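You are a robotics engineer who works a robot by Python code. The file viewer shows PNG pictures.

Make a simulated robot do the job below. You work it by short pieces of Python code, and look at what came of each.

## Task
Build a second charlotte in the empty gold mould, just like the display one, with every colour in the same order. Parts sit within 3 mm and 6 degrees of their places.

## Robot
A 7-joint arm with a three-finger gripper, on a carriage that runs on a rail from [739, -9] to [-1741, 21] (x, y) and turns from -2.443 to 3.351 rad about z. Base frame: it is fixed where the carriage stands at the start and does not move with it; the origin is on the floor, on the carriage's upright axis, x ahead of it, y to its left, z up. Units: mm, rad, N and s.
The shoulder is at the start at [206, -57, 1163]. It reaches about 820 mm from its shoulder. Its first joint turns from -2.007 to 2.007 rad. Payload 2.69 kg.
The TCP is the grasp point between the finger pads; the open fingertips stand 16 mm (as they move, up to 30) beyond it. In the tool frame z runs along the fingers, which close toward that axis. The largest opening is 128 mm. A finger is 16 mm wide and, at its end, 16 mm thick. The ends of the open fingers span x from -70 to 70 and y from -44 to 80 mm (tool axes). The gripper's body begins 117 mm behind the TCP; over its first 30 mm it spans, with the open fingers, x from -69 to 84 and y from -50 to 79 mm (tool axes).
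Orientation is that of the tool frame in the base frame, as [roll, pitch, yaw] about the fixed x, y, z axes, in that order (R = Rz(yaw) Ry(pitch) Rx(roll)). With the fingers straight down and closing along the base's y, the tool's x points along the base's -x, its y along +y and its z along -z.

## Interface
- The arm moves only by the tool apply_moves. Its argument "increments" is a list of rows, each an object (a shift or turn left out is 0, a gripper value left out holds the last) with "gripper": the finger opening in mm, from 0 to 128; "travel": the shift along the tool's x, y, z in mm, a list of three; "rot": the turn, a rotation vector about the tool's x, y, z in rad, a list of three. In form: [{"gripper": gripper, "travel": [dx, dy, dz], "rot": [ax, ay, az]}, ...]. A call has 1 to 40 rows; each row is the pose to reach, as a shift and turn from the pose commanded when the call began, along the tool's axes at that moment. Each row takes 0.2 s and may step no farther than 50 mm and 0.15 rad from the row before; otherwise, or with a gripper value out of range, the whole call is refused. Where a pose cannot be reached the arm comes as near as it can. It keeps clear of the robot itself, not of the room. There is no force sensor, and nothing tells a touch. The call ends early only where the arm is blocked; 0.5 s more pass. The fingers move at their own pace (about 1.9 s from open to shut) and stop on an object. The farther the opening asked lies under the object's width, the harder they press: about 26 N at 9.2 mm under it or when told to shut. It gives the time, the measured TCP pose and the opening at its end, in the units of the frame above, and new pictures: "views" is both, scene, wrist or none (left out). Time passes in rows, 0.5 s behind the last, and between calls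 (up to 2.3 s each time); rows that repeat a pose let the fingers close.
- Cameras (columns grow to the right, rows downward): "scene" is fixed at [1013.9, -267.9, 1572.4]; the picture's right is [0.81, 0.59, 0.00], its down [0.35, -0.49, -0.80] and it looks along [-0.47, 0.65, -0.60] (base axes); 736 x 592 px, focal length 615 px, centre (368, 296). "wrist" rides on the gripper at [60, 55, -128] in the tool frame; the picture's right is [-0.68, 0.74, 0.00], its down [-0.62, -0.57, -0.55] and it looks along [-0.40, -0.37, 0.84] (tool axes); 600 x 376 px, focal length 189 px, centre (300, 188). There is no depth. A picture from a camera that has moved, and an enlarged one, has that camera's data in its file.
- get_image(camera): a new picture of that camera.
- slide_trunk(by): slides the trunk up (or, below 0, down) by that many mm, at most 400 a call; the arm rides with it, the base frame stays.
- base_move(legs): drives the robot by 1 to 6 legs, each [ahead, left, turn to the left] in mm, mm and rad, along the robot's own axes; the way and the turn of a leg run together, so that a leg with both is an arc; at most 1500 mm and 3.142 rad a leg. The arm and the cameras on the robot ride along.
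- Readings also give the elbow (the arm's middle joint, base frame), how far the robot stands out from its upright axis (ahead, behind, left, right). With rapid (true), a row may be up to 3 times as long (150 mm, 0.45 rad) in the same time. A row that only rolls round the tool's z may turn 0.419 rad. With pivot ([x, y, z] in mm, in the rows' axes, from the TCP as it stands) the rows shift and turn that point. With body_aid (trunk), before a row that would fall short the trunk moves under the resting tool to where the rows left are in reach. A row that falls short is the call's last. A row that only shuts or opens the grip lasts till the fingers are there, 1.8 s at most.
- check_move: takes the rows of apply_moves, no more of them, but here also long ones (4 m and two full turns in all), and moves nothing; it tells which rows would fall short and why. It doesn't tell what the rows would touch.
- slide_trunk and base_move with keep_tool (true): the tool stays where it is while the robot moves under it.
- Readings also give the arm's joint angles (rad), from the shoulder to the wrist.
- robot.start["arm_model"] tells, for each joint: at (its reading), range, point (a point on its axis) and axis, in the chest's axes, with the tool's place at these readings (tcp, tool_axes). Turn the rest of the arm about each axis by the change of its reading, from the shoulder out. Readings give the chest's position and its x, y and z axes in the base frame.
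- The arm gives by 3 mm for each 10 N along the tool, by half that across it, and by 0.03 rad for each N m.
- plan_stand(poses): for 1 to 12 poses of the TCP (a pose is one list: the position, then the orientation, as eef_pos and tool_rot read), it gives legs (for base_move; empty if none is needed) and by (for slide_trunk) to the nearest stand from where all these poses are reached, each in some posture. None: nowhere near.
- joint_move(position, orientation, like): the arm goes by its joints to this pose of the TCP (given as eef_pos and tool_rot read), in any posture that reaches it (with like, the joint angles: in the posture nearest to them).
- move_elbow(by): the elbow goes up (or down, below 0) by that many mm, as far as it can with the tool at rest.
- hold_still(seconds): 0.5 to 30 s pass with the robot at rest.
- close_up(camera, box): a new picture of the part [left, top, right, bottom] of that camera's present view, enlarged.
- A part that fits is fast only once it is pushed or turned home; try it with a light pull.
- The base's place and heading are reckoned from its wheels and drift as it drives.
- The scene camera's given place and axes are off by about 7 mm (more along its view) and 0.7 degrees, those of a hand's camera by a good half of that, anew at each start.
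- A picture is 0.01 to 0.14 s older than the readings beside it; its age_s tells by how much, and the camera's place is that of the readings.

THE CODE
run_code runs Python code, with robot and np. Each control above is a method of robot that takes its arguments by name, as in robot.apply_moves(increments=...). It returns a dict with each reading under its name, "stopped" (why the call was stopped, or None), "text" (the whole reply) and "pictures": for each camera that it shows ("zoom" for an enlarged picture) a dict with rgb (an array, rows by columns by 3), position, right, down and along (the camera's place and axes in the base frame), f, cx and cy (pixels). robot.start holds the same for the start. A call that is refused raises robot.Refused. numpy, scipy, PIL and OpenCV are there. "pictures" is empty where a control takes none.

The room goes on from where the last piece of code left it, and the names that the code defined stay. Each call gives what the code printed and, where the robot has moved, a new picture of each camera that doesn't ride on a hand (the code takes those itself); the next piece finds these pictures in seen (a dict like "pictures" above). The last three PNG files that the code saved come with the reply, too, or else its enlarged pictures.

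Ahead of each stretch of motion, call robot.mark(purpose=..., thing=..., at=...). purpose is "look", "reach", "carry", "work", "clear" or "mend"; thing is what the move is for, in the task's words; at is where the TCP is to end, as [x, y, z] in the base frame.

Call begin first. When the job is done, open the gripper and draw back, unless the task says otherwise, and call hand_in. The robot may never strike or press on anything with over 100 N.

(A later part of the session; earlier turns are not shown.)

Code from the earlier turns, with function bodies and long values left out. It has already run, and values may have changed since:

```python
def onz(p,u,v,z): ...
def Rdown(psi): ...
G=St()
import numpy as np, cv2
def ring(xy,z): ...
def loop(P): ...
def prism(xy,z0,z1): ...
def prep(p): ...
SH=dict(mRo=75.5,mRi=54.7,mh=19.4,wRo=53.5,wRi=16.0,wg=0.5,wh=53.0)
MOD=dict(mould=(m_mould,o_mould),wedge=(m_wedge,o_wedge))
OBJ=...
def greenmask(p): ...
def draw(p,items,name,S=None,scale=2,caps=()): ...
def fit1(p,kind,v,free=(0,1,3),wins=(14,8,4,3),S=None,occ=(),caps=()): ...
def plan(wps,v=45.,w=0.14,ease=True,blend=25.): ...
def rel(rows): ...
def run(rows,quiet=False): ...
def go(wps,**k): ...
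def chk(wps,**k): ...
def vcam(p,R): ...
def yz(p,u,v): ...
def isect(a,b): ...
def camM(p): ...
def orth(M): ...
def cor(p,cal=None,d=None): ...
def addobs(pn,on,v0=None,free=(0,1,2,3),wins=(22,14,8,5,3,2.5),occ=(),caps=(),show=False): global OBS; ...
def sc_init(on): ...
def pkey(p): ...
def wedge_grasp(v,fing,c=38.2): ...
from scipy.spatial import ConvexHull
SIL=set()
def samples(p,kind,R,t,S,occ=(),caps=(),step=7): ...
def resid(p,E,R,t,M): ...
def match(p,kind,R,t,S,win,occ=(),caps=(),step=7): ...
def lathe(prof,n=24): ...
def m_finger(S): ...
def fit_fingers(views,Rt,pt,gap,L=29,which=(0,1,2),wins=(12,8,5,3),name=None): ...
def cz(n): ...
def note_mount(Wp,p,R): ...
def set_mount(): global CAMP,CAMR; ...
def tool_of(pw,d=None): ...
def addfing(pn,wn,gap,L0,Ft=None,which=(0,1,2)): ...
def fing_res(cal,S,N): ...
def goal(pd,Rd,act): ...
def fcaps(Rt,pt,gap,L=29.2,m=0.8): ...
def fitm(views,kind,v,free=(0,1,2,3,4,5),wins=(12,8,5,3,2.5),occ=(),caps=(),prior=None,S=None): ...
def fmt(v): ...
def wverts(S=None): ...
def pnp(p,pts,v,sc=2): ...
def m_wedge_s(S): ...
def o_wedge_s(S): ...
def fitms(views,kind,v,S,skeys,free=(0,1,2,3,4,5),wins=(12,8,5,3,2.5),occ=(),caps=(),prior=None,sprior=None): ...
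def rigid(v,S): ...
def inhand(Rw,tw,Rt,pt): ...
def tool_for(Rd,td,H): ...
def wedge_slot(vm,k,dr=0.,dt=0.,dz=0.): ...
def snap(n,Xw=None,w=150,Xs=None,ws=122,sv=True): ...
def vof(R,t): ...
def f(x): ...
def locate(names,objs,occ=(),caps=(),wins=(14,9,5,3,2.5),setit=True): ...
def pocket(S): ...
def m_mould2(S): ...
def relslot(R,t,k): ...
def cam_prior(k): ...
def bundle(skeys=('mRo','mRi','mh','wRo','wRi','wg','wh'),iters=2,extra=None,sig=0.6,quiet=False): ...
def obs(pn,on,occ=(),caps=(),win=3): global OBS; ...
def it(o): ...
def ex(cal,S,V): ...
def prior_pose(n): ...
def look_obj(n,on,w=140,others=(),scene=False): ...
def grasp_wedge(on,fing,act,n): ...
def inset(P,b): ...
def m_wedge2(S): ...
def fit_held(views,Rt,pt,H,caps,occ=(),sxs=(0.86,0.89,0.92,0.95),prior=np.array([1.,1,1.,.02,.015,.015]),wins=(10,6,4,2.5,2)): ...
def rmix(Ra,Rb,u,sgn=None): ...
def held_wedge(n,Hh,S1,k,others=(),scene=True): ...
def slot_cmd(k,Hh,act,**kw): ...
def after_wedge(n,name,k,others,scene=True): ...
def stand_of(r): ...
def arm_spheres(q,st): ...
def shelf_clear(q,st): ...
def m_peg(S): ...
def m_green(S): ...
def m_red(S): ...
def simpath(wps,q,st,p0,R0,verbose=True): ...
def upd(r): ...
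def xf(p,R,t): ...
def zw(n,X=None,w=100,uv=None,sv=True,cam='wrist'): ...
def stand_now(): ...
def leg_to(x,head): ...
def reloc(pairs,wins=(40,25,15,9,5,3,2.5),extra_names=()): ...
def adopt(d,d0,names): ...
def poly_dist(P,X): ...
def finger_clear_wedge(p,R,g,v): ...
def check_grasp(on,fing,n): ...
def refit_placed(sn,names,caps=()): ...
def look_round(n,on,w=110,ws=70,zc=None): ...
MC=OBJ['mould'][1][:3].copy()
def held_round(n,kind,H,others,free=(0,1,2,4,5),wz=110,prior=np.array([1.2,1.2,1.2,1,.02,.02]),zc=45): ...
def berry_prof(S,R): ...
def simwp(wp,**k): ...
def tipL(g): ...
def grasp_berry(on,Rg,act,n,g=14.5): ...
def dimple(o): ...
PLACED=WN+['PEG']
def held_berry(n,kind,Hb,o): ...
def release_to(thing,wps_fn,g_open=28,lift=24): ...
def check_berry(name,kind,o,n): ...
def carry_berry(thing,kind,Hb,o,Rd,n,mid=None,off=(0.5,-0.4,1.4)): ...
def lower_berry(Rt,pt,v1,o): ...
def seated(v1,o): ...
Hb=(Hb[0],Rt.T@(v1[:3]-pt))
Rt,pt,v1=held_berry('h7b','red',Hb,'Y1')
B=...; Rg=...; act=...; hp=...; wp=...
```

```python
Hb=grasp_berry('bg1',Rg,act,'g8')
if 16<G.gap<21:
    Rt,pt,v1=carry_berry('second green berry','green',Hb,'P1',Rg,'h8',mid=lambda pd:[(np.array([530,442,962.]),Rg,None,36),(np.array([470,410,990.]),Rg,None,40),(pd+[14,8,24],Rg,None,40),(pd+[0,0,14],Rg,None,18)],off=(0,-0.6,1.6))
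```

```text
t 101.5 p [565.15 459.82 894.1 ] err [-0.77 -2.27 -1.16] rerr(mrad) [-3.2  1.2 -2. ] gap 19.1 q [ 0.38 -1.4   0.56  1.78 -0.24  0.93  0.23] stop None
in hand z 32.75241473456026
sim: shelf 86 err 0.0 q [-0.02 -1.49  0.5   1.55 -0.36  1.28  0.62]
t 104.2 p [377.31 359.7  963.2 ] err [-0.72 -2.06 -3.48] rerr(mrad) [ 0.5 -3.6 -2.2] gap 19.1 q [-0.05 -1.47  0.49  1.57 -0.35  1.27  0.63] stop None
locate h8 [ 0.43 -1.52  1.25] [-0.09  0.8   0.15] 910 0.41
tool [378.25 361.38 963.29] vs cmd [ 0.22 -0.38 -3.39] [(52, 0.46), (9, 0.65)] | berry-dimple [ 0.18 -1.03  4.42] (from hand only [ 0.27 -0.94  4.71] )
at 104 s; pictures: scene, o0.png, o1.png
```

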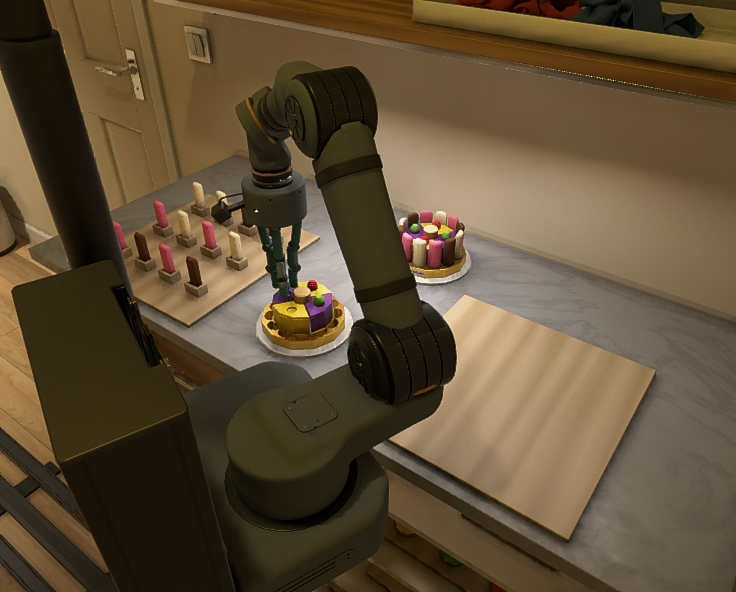

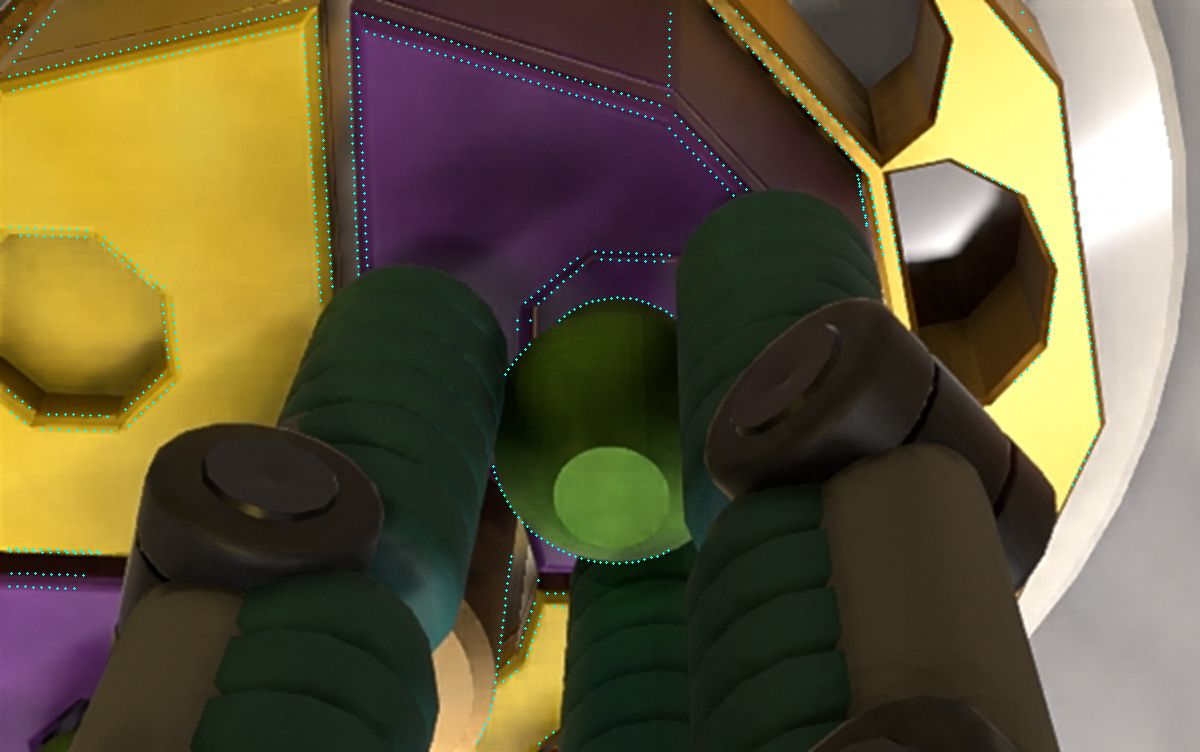

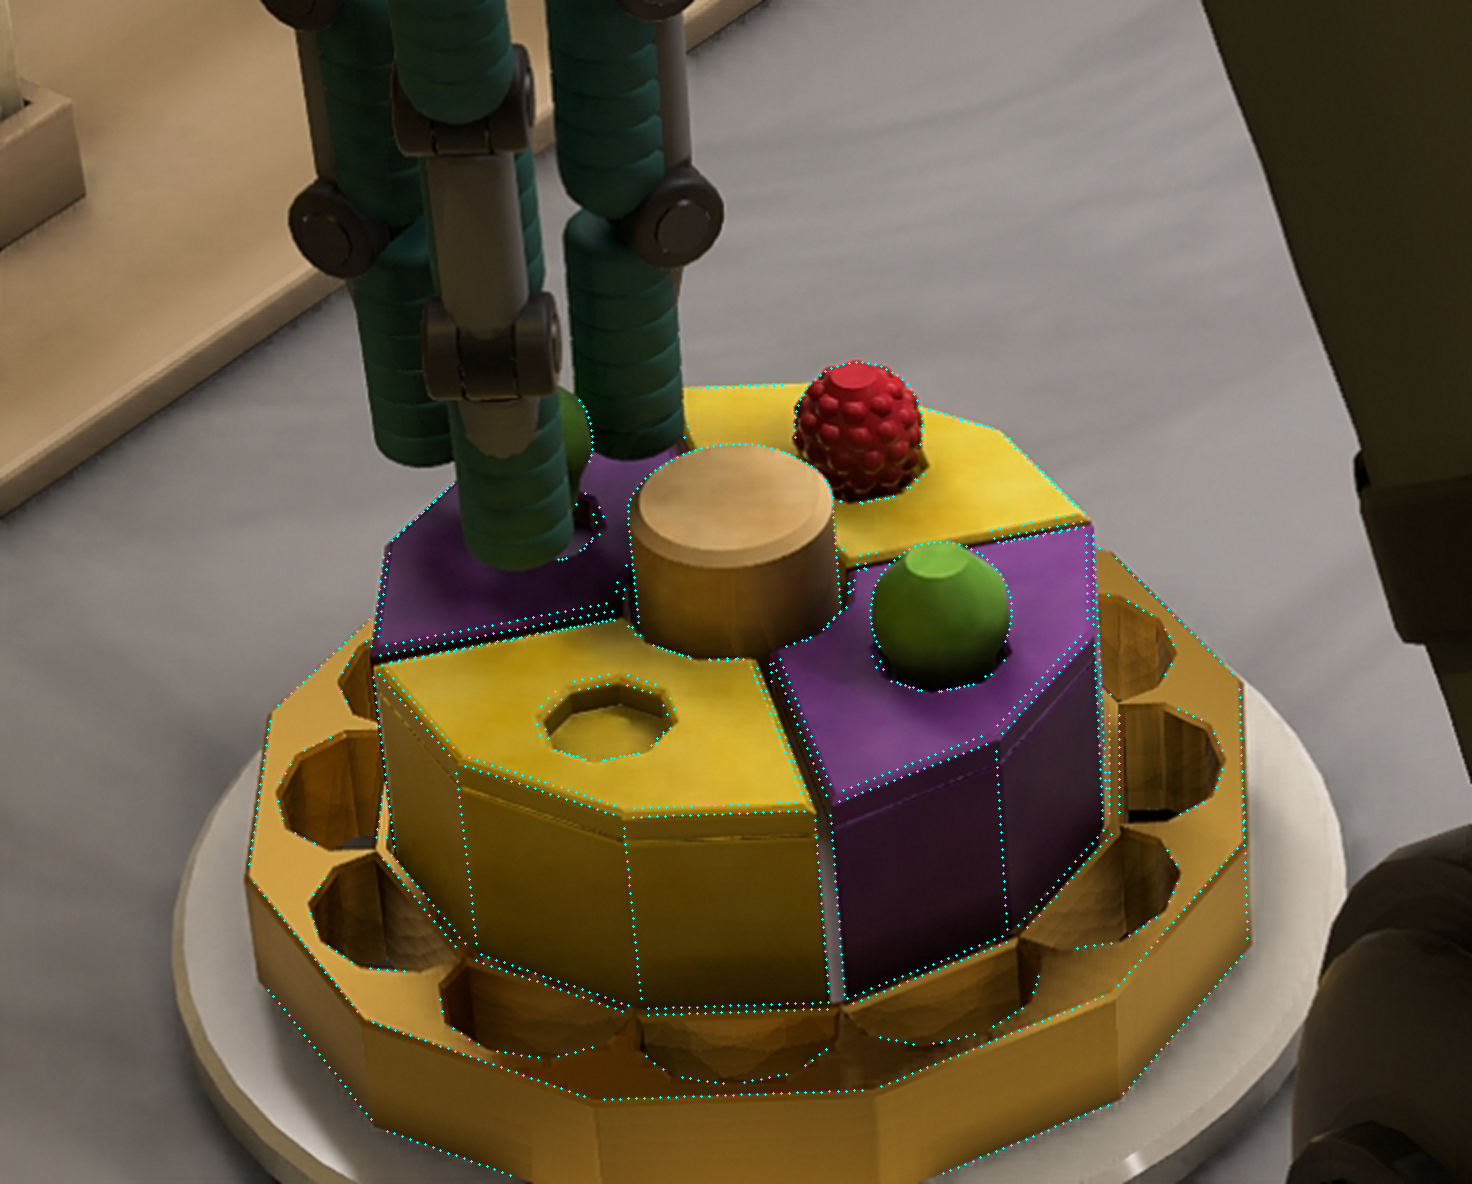

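```python
lower_berry(Rt,pt,v1,'P1');Hb=(Hb[0],Rt.T@(v1[:3]-pt))
Rt,pt,v1=held_berry('h8b','green',Hb,'P1')
if seated(v1,'P1'):
    release_to('second green berry',None,lift=27)
    Rg=Rdown(np.radians(158.4));B=OBJ['br2'][1][:3];hp=B+[0,0,29.4+30]+[0,0,1.0]
    robot.mark(purpose='reach',thing='south red berry',at=list(B+[0,0,34]))
    wp=[(np.array([500,350,983.]),rmix(G.cR,Rg,0.7),33,42),(hp+[-12,1,12],Rg,33,36),(hp,Rg,33,18)]
    r=chk(wp)
    if 'every row' in r['text']:
        go(wp);check_berry('G2','green','P1','k8')
        act=look_round('c11','br2',w=130,ws=0,zc=20)
```

```text
move [-0.18  1.03] -8.062288545527053
t 105.2 p [376.11 361.5  957.4 ] err [-1.75 -1.29 -1.21] rerr(mrad) [ 0.5 -3.6 -2.2] gap 19.1 q [-0.04 -1.48  0.51  1.58 -0.35  1.24  0.64] stop None
locate h8b [-0.58  0.62  0.01] [0.93 0.42 0.49] 800 0.4
tool [377.29 362.63 956.19] vs cmd [-0.57 -0.15 -2.43] [(35, 0.17), (8, 0.36)] | berry-dimple [-0.89  0.24 -2.76] (from hand only [-0.78  0.24 -2.68] )
every row is in reach
t 108.8 p [577.92 337.22 919.4 ] err [ 0.38 -1.79 -2.29] rerr(mrad) [ 0.7 -0.9  5.4] gap 32.6 q [ 0.51 -1.75  0.28  2.15 -0.22  0.83  1.  ] stop None
G2 rel dimple [ 0.23  0.06 -4.84] [(41, 0.88)]
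locate c11 [-1.02 -0.15 -0.26] [-0.08  0.39  0.04] 41 1.07
tool-cmd [ 1.02  0.31 -3.61] [1.39 1.26 4.43]
at 109 s; pictures: scene, o1.png, o2.png, o0.png
```

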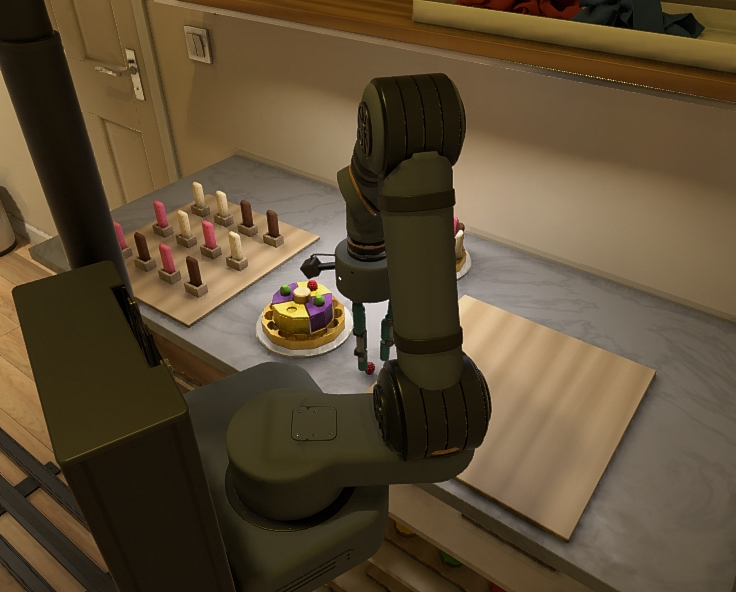

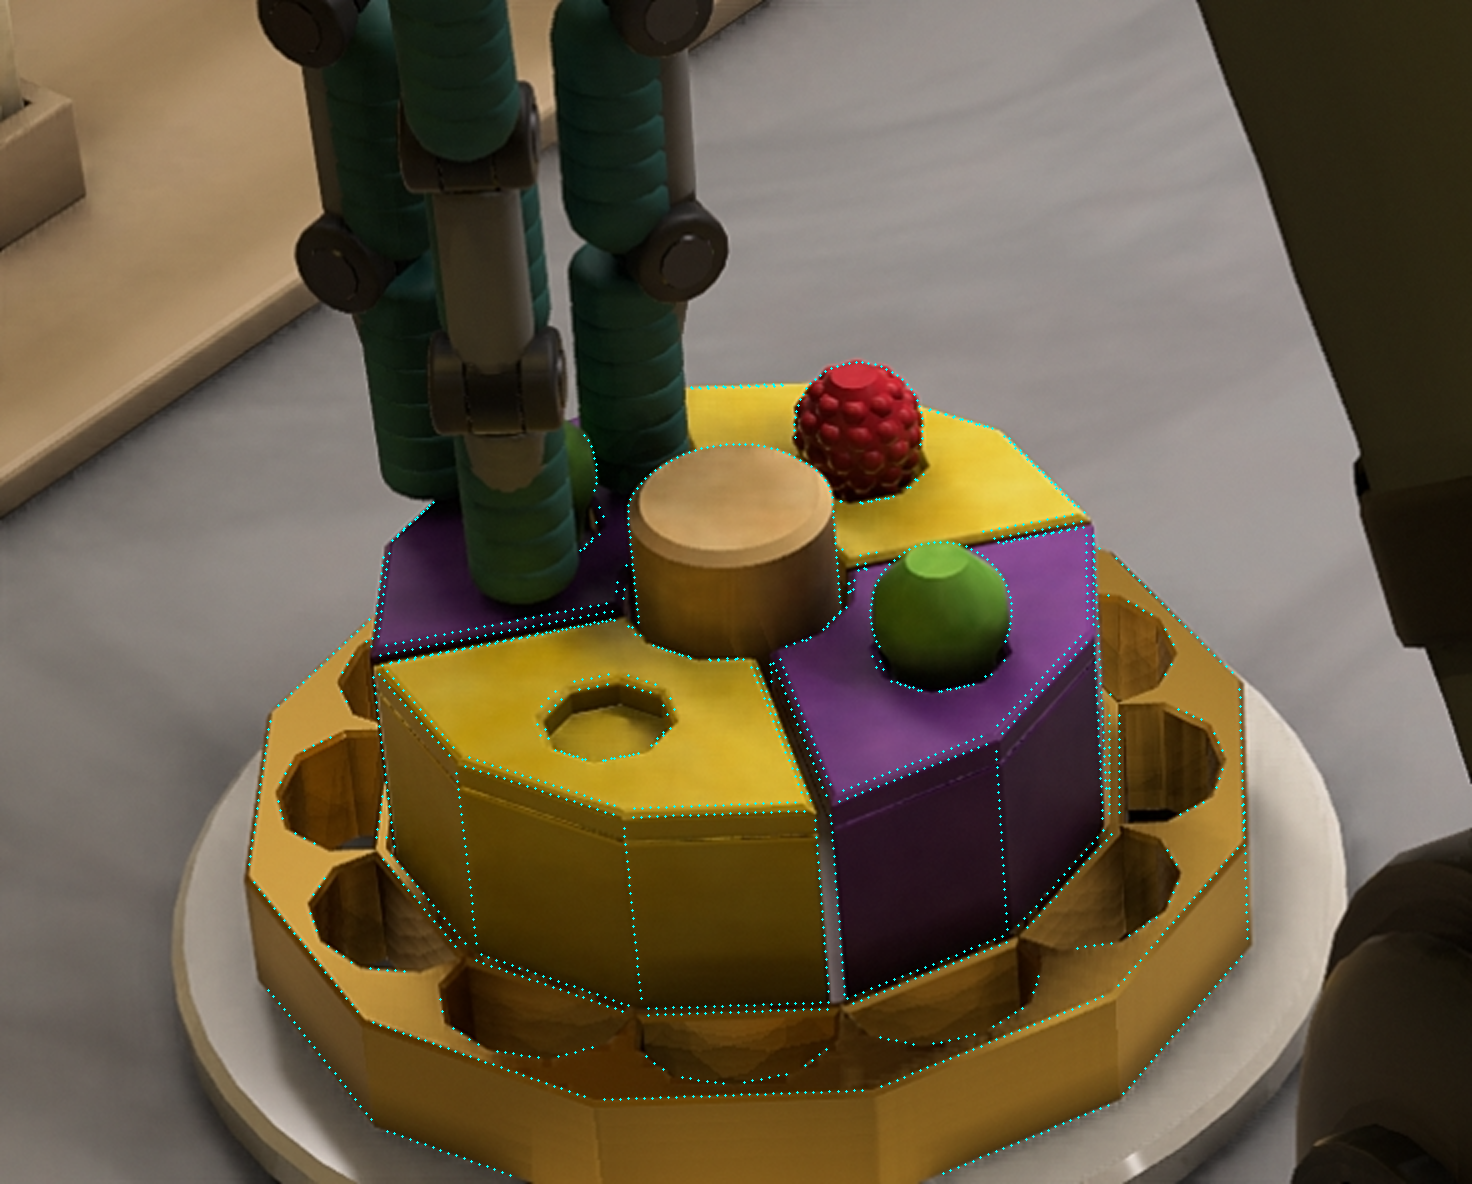

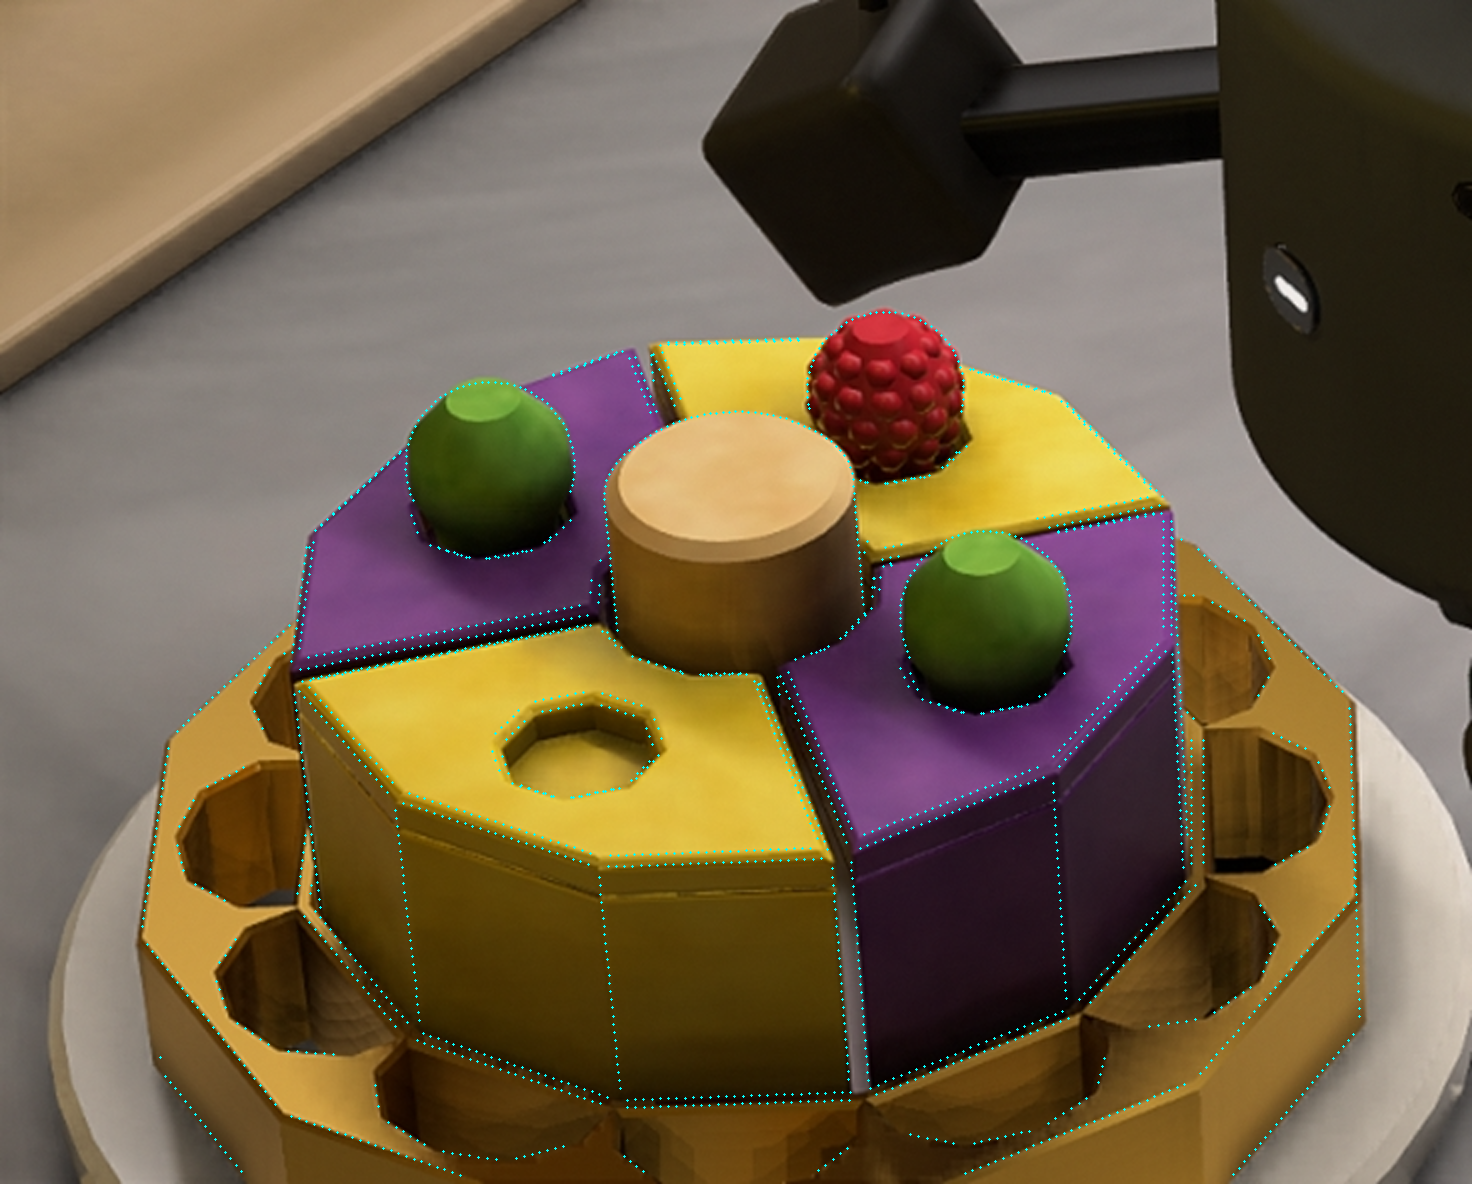

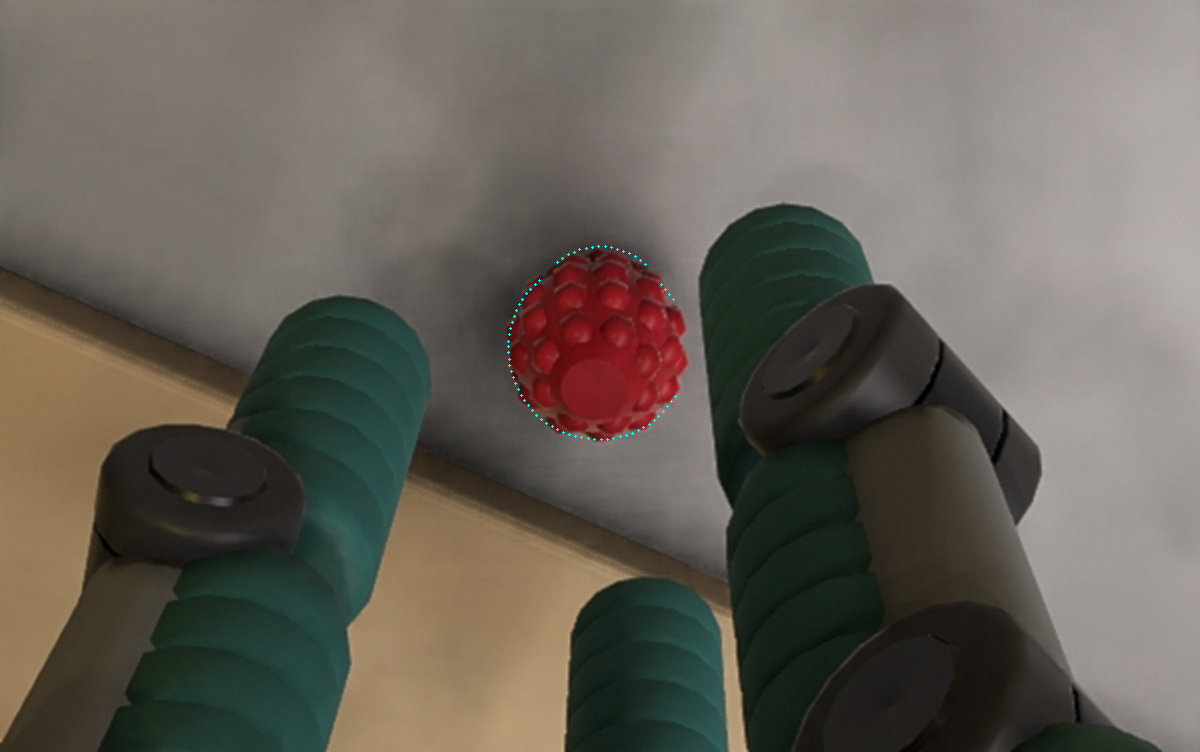

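```python
p=cz('c11')
for uv in [(0,268),(420,445),(725,583)]: print(onz(p,uv[0]/2,uv[1]/2,861.3))
for uv in [(0,298),(420,476),(725,612)]: print(onz(p,uv[0]/2,uv[1]/2,869.5))
print(OBJ['br2'][1][:3],[ (OBJ['br2'][1][0]+(g/2+8)*np.cos(np.radians(38.4))+8).round(1) for g in (20,27,31)])
```

```text
[602.84 277.85 861.3 ]
[602.92 327.67 861.3 ]
[604.22 368.61 861.3 ]
[601.64 280.11 869.5 ]
[602.05 328.27 869.5 ]
[603.24 367.75 869.5 ]
[577.54 339.01 861.29] [np.float64(599.6), np.float64(602.4), np.float64(604.0)]
at 109 s; pictures: none, as the robot has not moved
```

```python
def grasp_berry(on,Rg,act,n,g=14.5,go_=31):
    B=OBJ[on][1][:3];kind=OBJ[on][0]
    pc,Rc=goal(B+[0,0,5+28.4],Rg,act);pc[:2]=G.cp[:2]+0.85*(pc[:2]-G.cp[:2])
    run(plan([(pc+[0,0,13],Rc,go_,9),(pc,Rc,go_,9)])+[(pc,Rc,g)])
    snap(n,G.p+G.R@[0,0,22],100,ws=0,sv=False)
    Rt,pt=prior_pose(n);H=(Rt.T@np.eye(3),np.array([0,0,pt[2]-B[2]]));print('in hand z',H[1][2])
    return H
Hb=grasp_berry('br2',Rdown(np.radians(177)),act,'g9',go_=29)
if 16<G.gap<21:
    Rt,pt,v1=carry_berry('south red berry','red',Hb,'Y2',Rg,'h9',mid=lambda pd:[(np.array([535,330,950.]),rmix(Rdown(np.radians(177)),Rg,0.6),None,36),(pd+[50,-14,14],Rg,None,36)],off=(0,-0.3,2.0))
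```

```text
t 111.0 p [575.22 337.82 896.3 ] err [-1.45 -0.93 -2.01] rerr(mrad) [-0.2  0.1  0.2] gap 19.2 q [ 0.49 -1.74  0.34  2.18 -0.19  0.73  0.73] stop None
in hand z 36.08341276475949
sim: shelf 185 err 0.0 q [ 0.1  -1.64  0.4   1.7  -0.34  1.23  1.19]
t 113.8 p [416.03 330.92 969.6 ] err [-1.19 -1.97 -0.81] rerr(mrad) [ 0.3 -1.8  3.4] gap 19.2 q [ 0.08 -1.63  0.39  1.71 -0.34  1.22  1.19] stop None
locate h9 [-0.04  1.1  -0.04] [-0.09  0.49  0.22] 925 0.46
tool [417.07 332.54 969.21] vs cmd [-0.15 -0.36 -1.2 ] [(39, 1.15), (17, 0.64)] | berry-dimple [ 0.16 -0.29  7.35] (from hand only [-0.09 -0.62  7.3 ] )
at 114 s; pictures: scene, o0.png, o1.png
```

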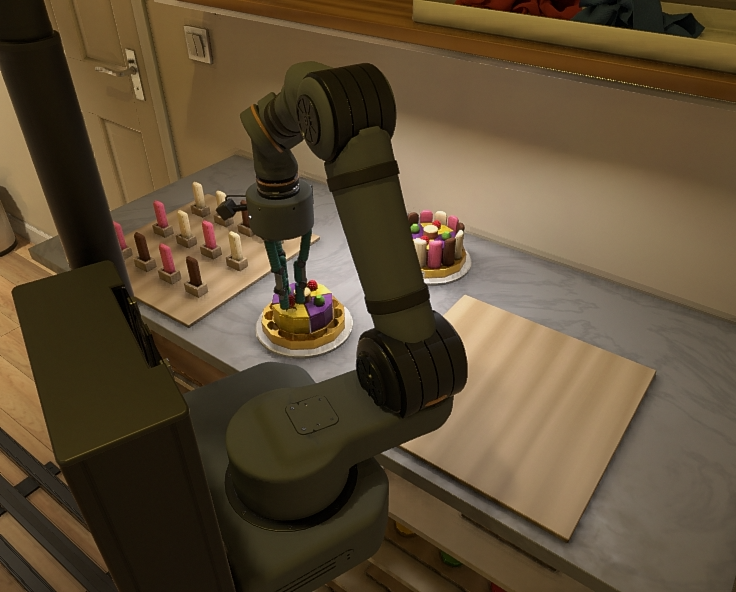

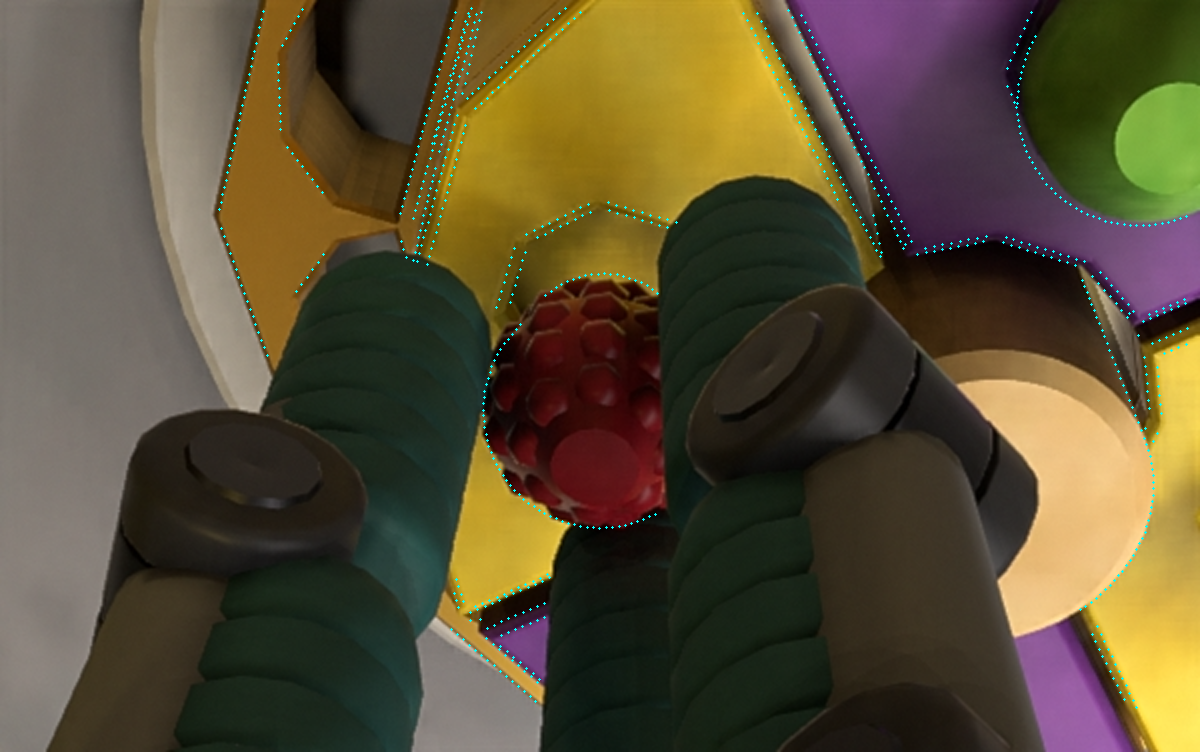

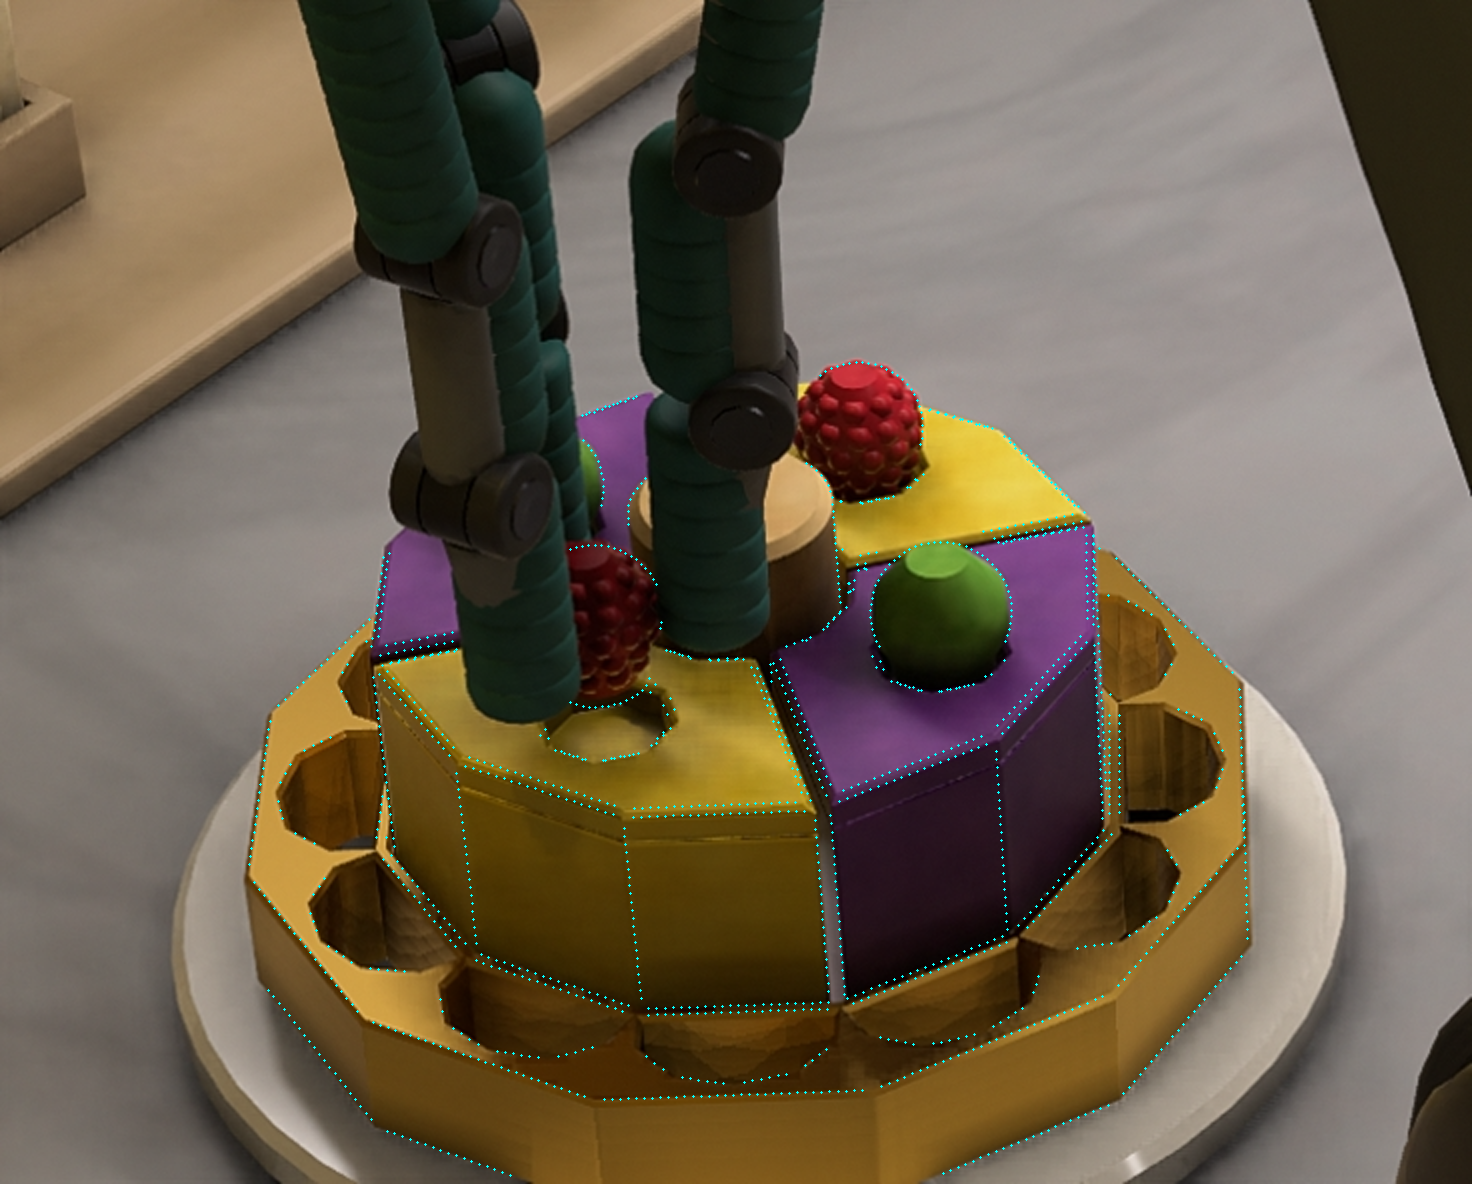

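```python
lower_berry(Rt,pt,v1,'Y2');Hb=(Hb[0],Rt.T@(v1[:3]-pt))
Rt,pt,v1=held_berry('h9b','red',Hb,'Y2')
if seated(v1,'Y2'):
    robot.mark(purpose='clear',thing='south red berry',at=list(G.cp+[0,0,45]))
    p0=G.cp.copy();R0c=G.cR.copy()
    run([(p0,R0c,28)]+plan([(p0+[0,0,22],R0c,28,14),(p0+[0,0,45],R0c,34,25)]))
    check_berry('R3','red','Y2','k9')
    zw('r9',[*MC[:2],920],190);zw('bisall',uv=(200,240),w=220,cam='scene')
```

```text
move [-0.16  0.29] -12.3470606255529
t 115.0 p [416.33 332.32 957.6 ] err [-0.73 -0.86 -0.46] rerr(mrad) [-0.4 -3.7  3.4] gap 19.2 q [ 0.09 -1.64  0.41  1.73 -0.32  1.17  1.21] stop None
locate h9b [ 0.52 -0.1  -1.22] [-0.34  0.56  0.62] 889 0.45
tool [417.13 332.67 957.  ] vs cmd [ 0.08 -0.52 -1.06] [(32, 0.87), (7, 1.04)] | berry-dimple [ 0.08 -0.12 -4.71] (from hand only [ 0.25 -0.13 -4.86] )
t 116.6 p [ 414.63  330.82 1000.9 ] err [-2.43 -2.36 -2.16] rerr(mrad) [ 0.3 -1.8  3.4] gap 33.6 q [ 0.03 -1.58  0.33  1.66 -0.38  1.35  1.15] stop None
R3 rel dimple [ 0.11 -0.05 -4.77] [(42, 0.59)]
at 117 s; pictures: scene, o2.png, r9.png, bisall.png
```

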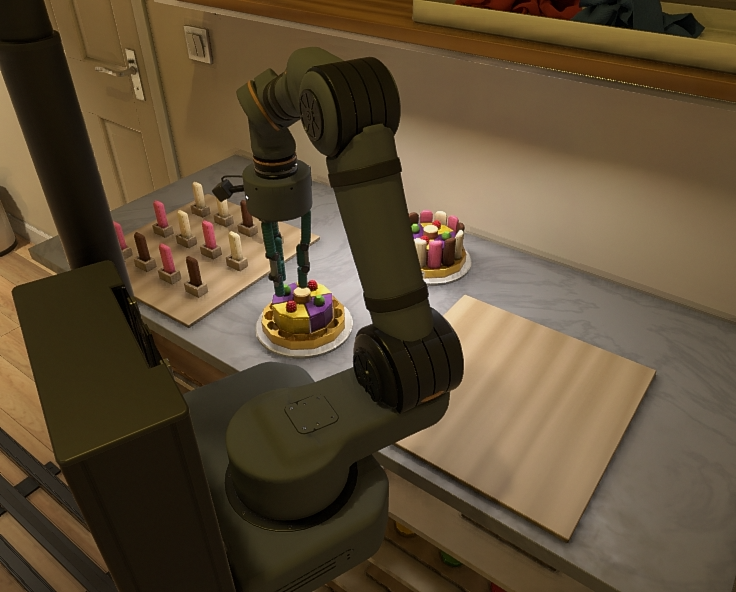

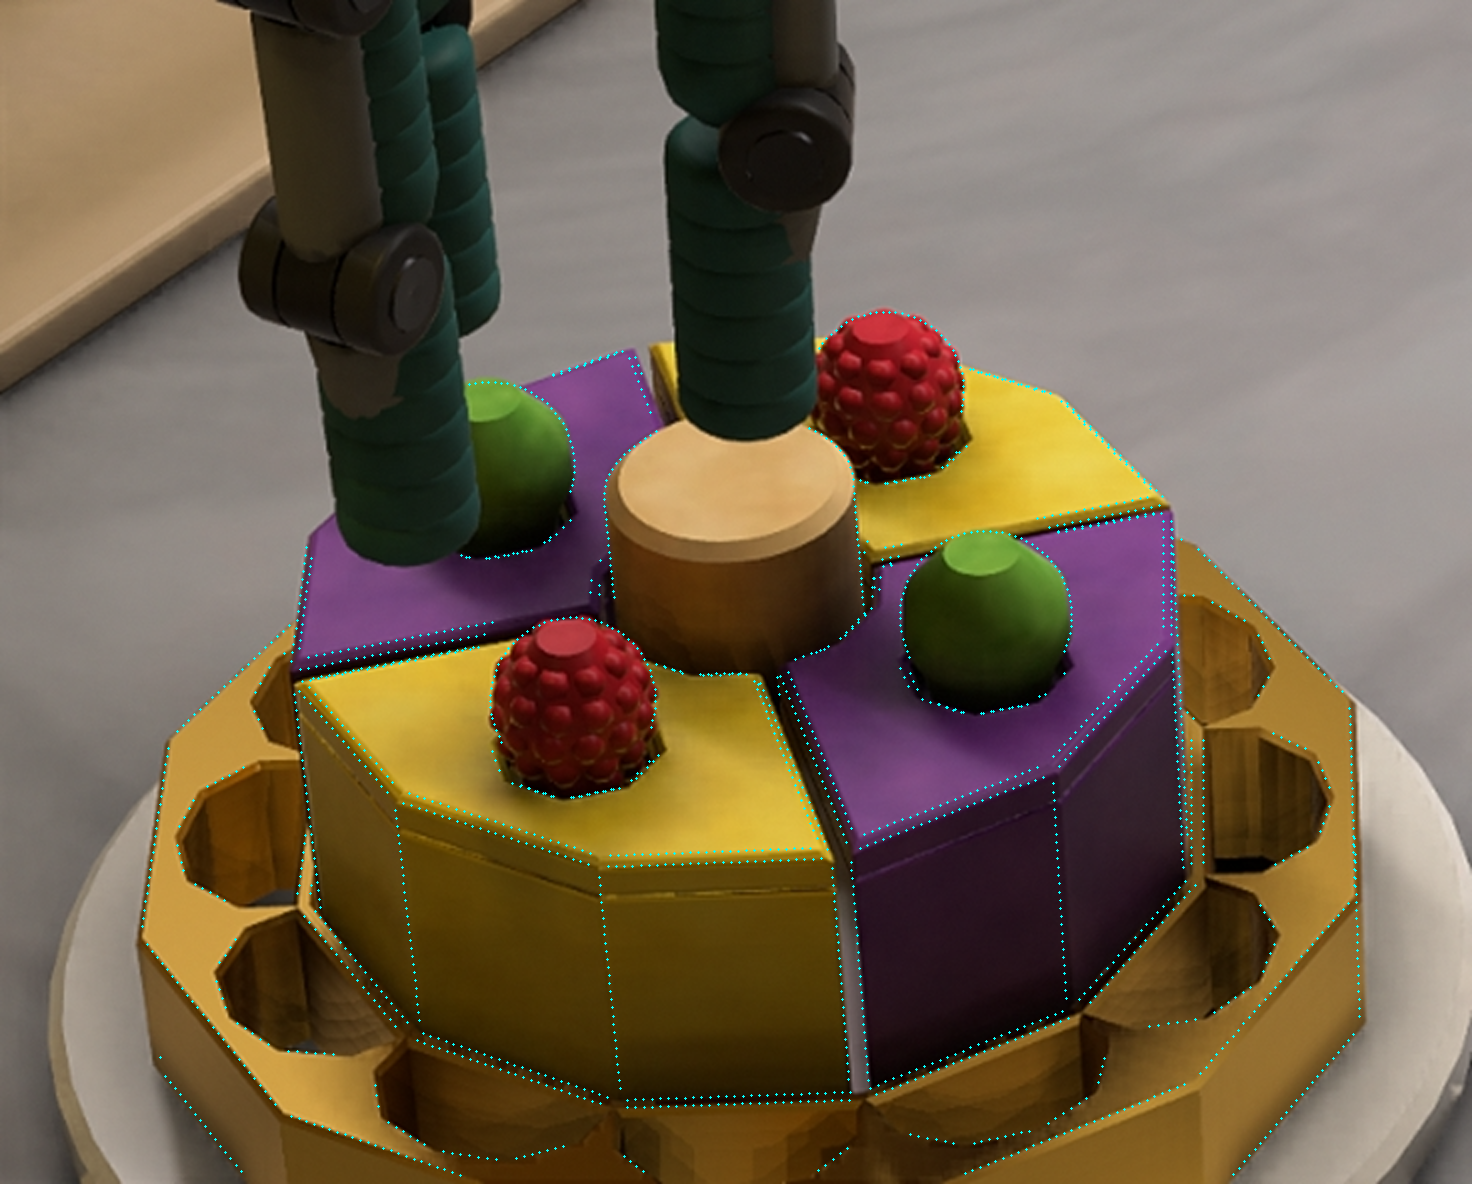

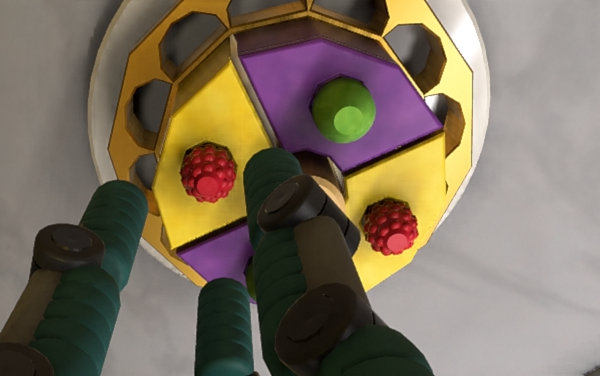

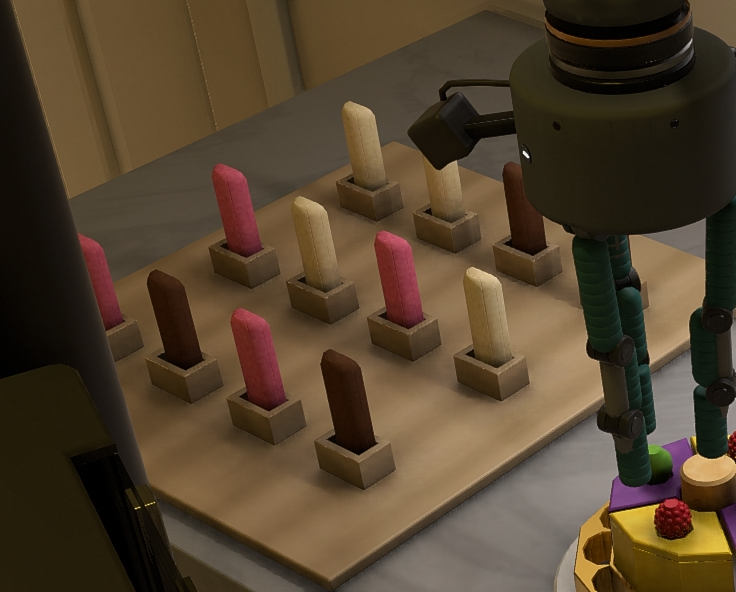

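```python
SH.update(hx=11.8,hy=18.3,hh=19.8,ix=7.5,iy=13.6,bw=12.5,b1x=6.0,b1y=12.5,b2x=11.0,b2y=7.4,b3x=13.0,bH=82.,ta=7.5,tm=2.2,tms=0.8,ts=0.45,tmx=0.85,tsx=0.5)
def rect(a,b): return np.array([[a,b],[-a,b],[-a,-b],[a,-b]])
def m_holder(S):
    o=rect(S['hx'],S['hy']);i=rect(S['ix'],S['iy']);h=S['hh']
    return np.array(loop(ring(o,h))+loop(ring(o,0))+[(np.r_[k,0],np.r_[k,h]) for k in o]+loop(ring(i,h)))
MOD['holder']=(m_holder,lambda S:[prism(rect(S['hx'],S['hy']),0,S['hh'])])
def bsec(S): return np.array([[0,-S['bw']],[S['b1x'],-S['b1y']],[S['b2x'],-S['b2y']],[S['b3x'],0],[S['b2x'],S['b2y']],[S['b1x'],S['b1y']],[0,S['bw']]])
def brings(S):
    P=bsec(S);H=S['bH']
    return [ring(P*[S['tsx'],S['ts']],0),ring(P*[S['tmx'],S['tms']],S['tm']),ring(P,S['ta']),ring(P,H-S['ta']),ring(P*[S['tmx'],S['tms']],H-S['tm']),ring(P*[S['tsx'],S['ts']],H)]
def m_bis(S): return np.vstack(brings(S))-[6.5,0,0]
def o_bis(S):
    eq=ConvexHull(m_bis(S)).equations;eq=np.unique(eq.round(4),axis=0);return [np.c_[eq[:,:3],-eq[:,3]]]
MOD['bis']=(m_bis,o_bis);SIL.add('bis')
ZT=869.9
COL={(0,0):'pink',(0,1):'brown',(0,2):'pink',(0,3):'brown',(1,0):'pink',(1,1):'cream',(1,2):'pink',(1,3):'cream',(2,0):'cream',(2,1):'cream',(2,2):'brown',(2,3):'brown'}
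corner={(0,3):(352,461),(0,2):(262,415),(0,1):(176,373),(0,0):(93,335),(1,3):(492,372),(1,2):(402,334),(1,1):(316,295),(1,0):(236,262),(2,3):(618,293),(2,2):(530,257),(2,1):(445,222),(2,0):(365,190)}
for k,uv in corner.items():
    X=onz(cz('bis'),*uv,ZT+19.8)+[-18.3,11.8,-19.8]
    OBJ['h%d%d'%k]=['holder',np.array([X[0],X[1],ZT,-np.pi/2,0,0])];OBJ['b%d%d'%k]=['bis',np.array([X[0],X[1],ZT,-np.pi/2,0,0])]
TV=['bA','bB','bC','b1','b2']
for k in corner:
    hn,bn='h%d%d'%k,'b%d%d'%k;occ=[it('b%d%d'%j) for j in corner if abs(j[0]-k[0])<2 and abs(j[1]-k[1])<3]
    v,S2,e=fitms([cz(n) for n in TV],'holder',OBJ[hn][1],SH,('hx','hy','hh','ix','iy'),free=(0,1,3),occ=occ,wins=(10,6,4,2.5),prior=np.array([3,3,1,.05,1,1]),sprior=0.5)
    OBJ[hn][1]=v;OBJ[bn][1]=v.copy();print(k,fmt(v),[round(float(S2[x]),1) for x in('hx','hy','hh','ix','iy')],[x for x in e if x[0]])
draw(cz('b1'),[it(o) for o in('h03','b03','h02','b02','h12','b12')],'o0.png');draw(cz('b2'),[it(o) for o in('h13','b13','h23','b23','h22','b22')],'o1.png')
```

```text
(0, 3) [179.07 323.28 869.9 ] [-89.58   0.     0.  ] [9.7, 18.7, 19.8, 8.0, 13.7] [(69, 0.39), (87, 0.3), (138, 0.34)]
(0, 2) [102.11 326.07 869.9 ] [-89.49   0.     0.  ] [12.6, 18.8, 19.7, 6.9, 13.8] [(56, 0.29), (58, 0.27), (106, 0.16)]
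(0, 1) [ 26.46 325.76 869.9 ] [-89.06   0.     0.  ] [12.4, 18.5, 19.6, 6.8, 13.5] [(12, 0.9), (13, 0.81), (65, 0.2)]
(0, 0) [-52.41 320.12 869.9 ] [-89.31   0.     0.  ] [11.9, 18.3, 19.8, 7.5, 13.6] [(10, 0.86)]
(1, 3) [178.34 430.89 869.9 ] [-89.52   0.     0.  ] [12.1, 18.7, 19.6, 7.2, 13.8] [(91, 0.25), (109, 0.33), (116, 0.32)]
(1, 2) [101.4  430.63 869.9 ] [-89.84   0.     0.  ] [12.2, 18.8, 19.6, 7.3, 13.8] [(53, 0.14), (104, 0.13), (105, 0.18), (144, 0.25), (83, 0.24)]
(1, 1) [ 25.47 430.39 869.9 ] [-89.94   0.     0.  ] [12.2, 18.7, 19.6, 7.3, 13.8] [(103, 0.14), (103, 0.17), (103, 0.17), (104, 0.2)]
(1, 0) [-51.45 430.19 869.9 ] [-90.11   0.     0.  ] [12.2, 18.8, 19.6, 7.3, 13.7] [(96, 0.19), (19, 0.11), (95, 0.15)]
(2, 3) [177.79 540.73 869.9 ] [-90.08   0.     0.  ] [12.2, 18.7, 19.6, 7.1, 13.7] [(103, 0.3), (153, 0.21)]
(2, 2) [100.73 540.54 869.9 ] [-90.42   0.     0.  ] [12.3, 18.7, 19.5, 7.1, 13.6] [(98, 0.3), (83, 0.33), (150, 0.29)]
(2, 1) [ 24.83 540.32 869.9 ] [-90.48   0.     0.  ] [12.4, 18.7, 19.5, 7.3, 13.8] [(95, 0.26), (95, 0.33), (147, 0.35)]
(2, 0) [-52.16 540.02 869.9 ] [-90.39   0.     0.  ] [12.4, 18.7, 19.5, 7.3, 13.7] [(90, 0.2), (91, 0.24), (30, 0.13), (7, 0.22)]
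at 117 s; pictures: o0.png, o1.png
```

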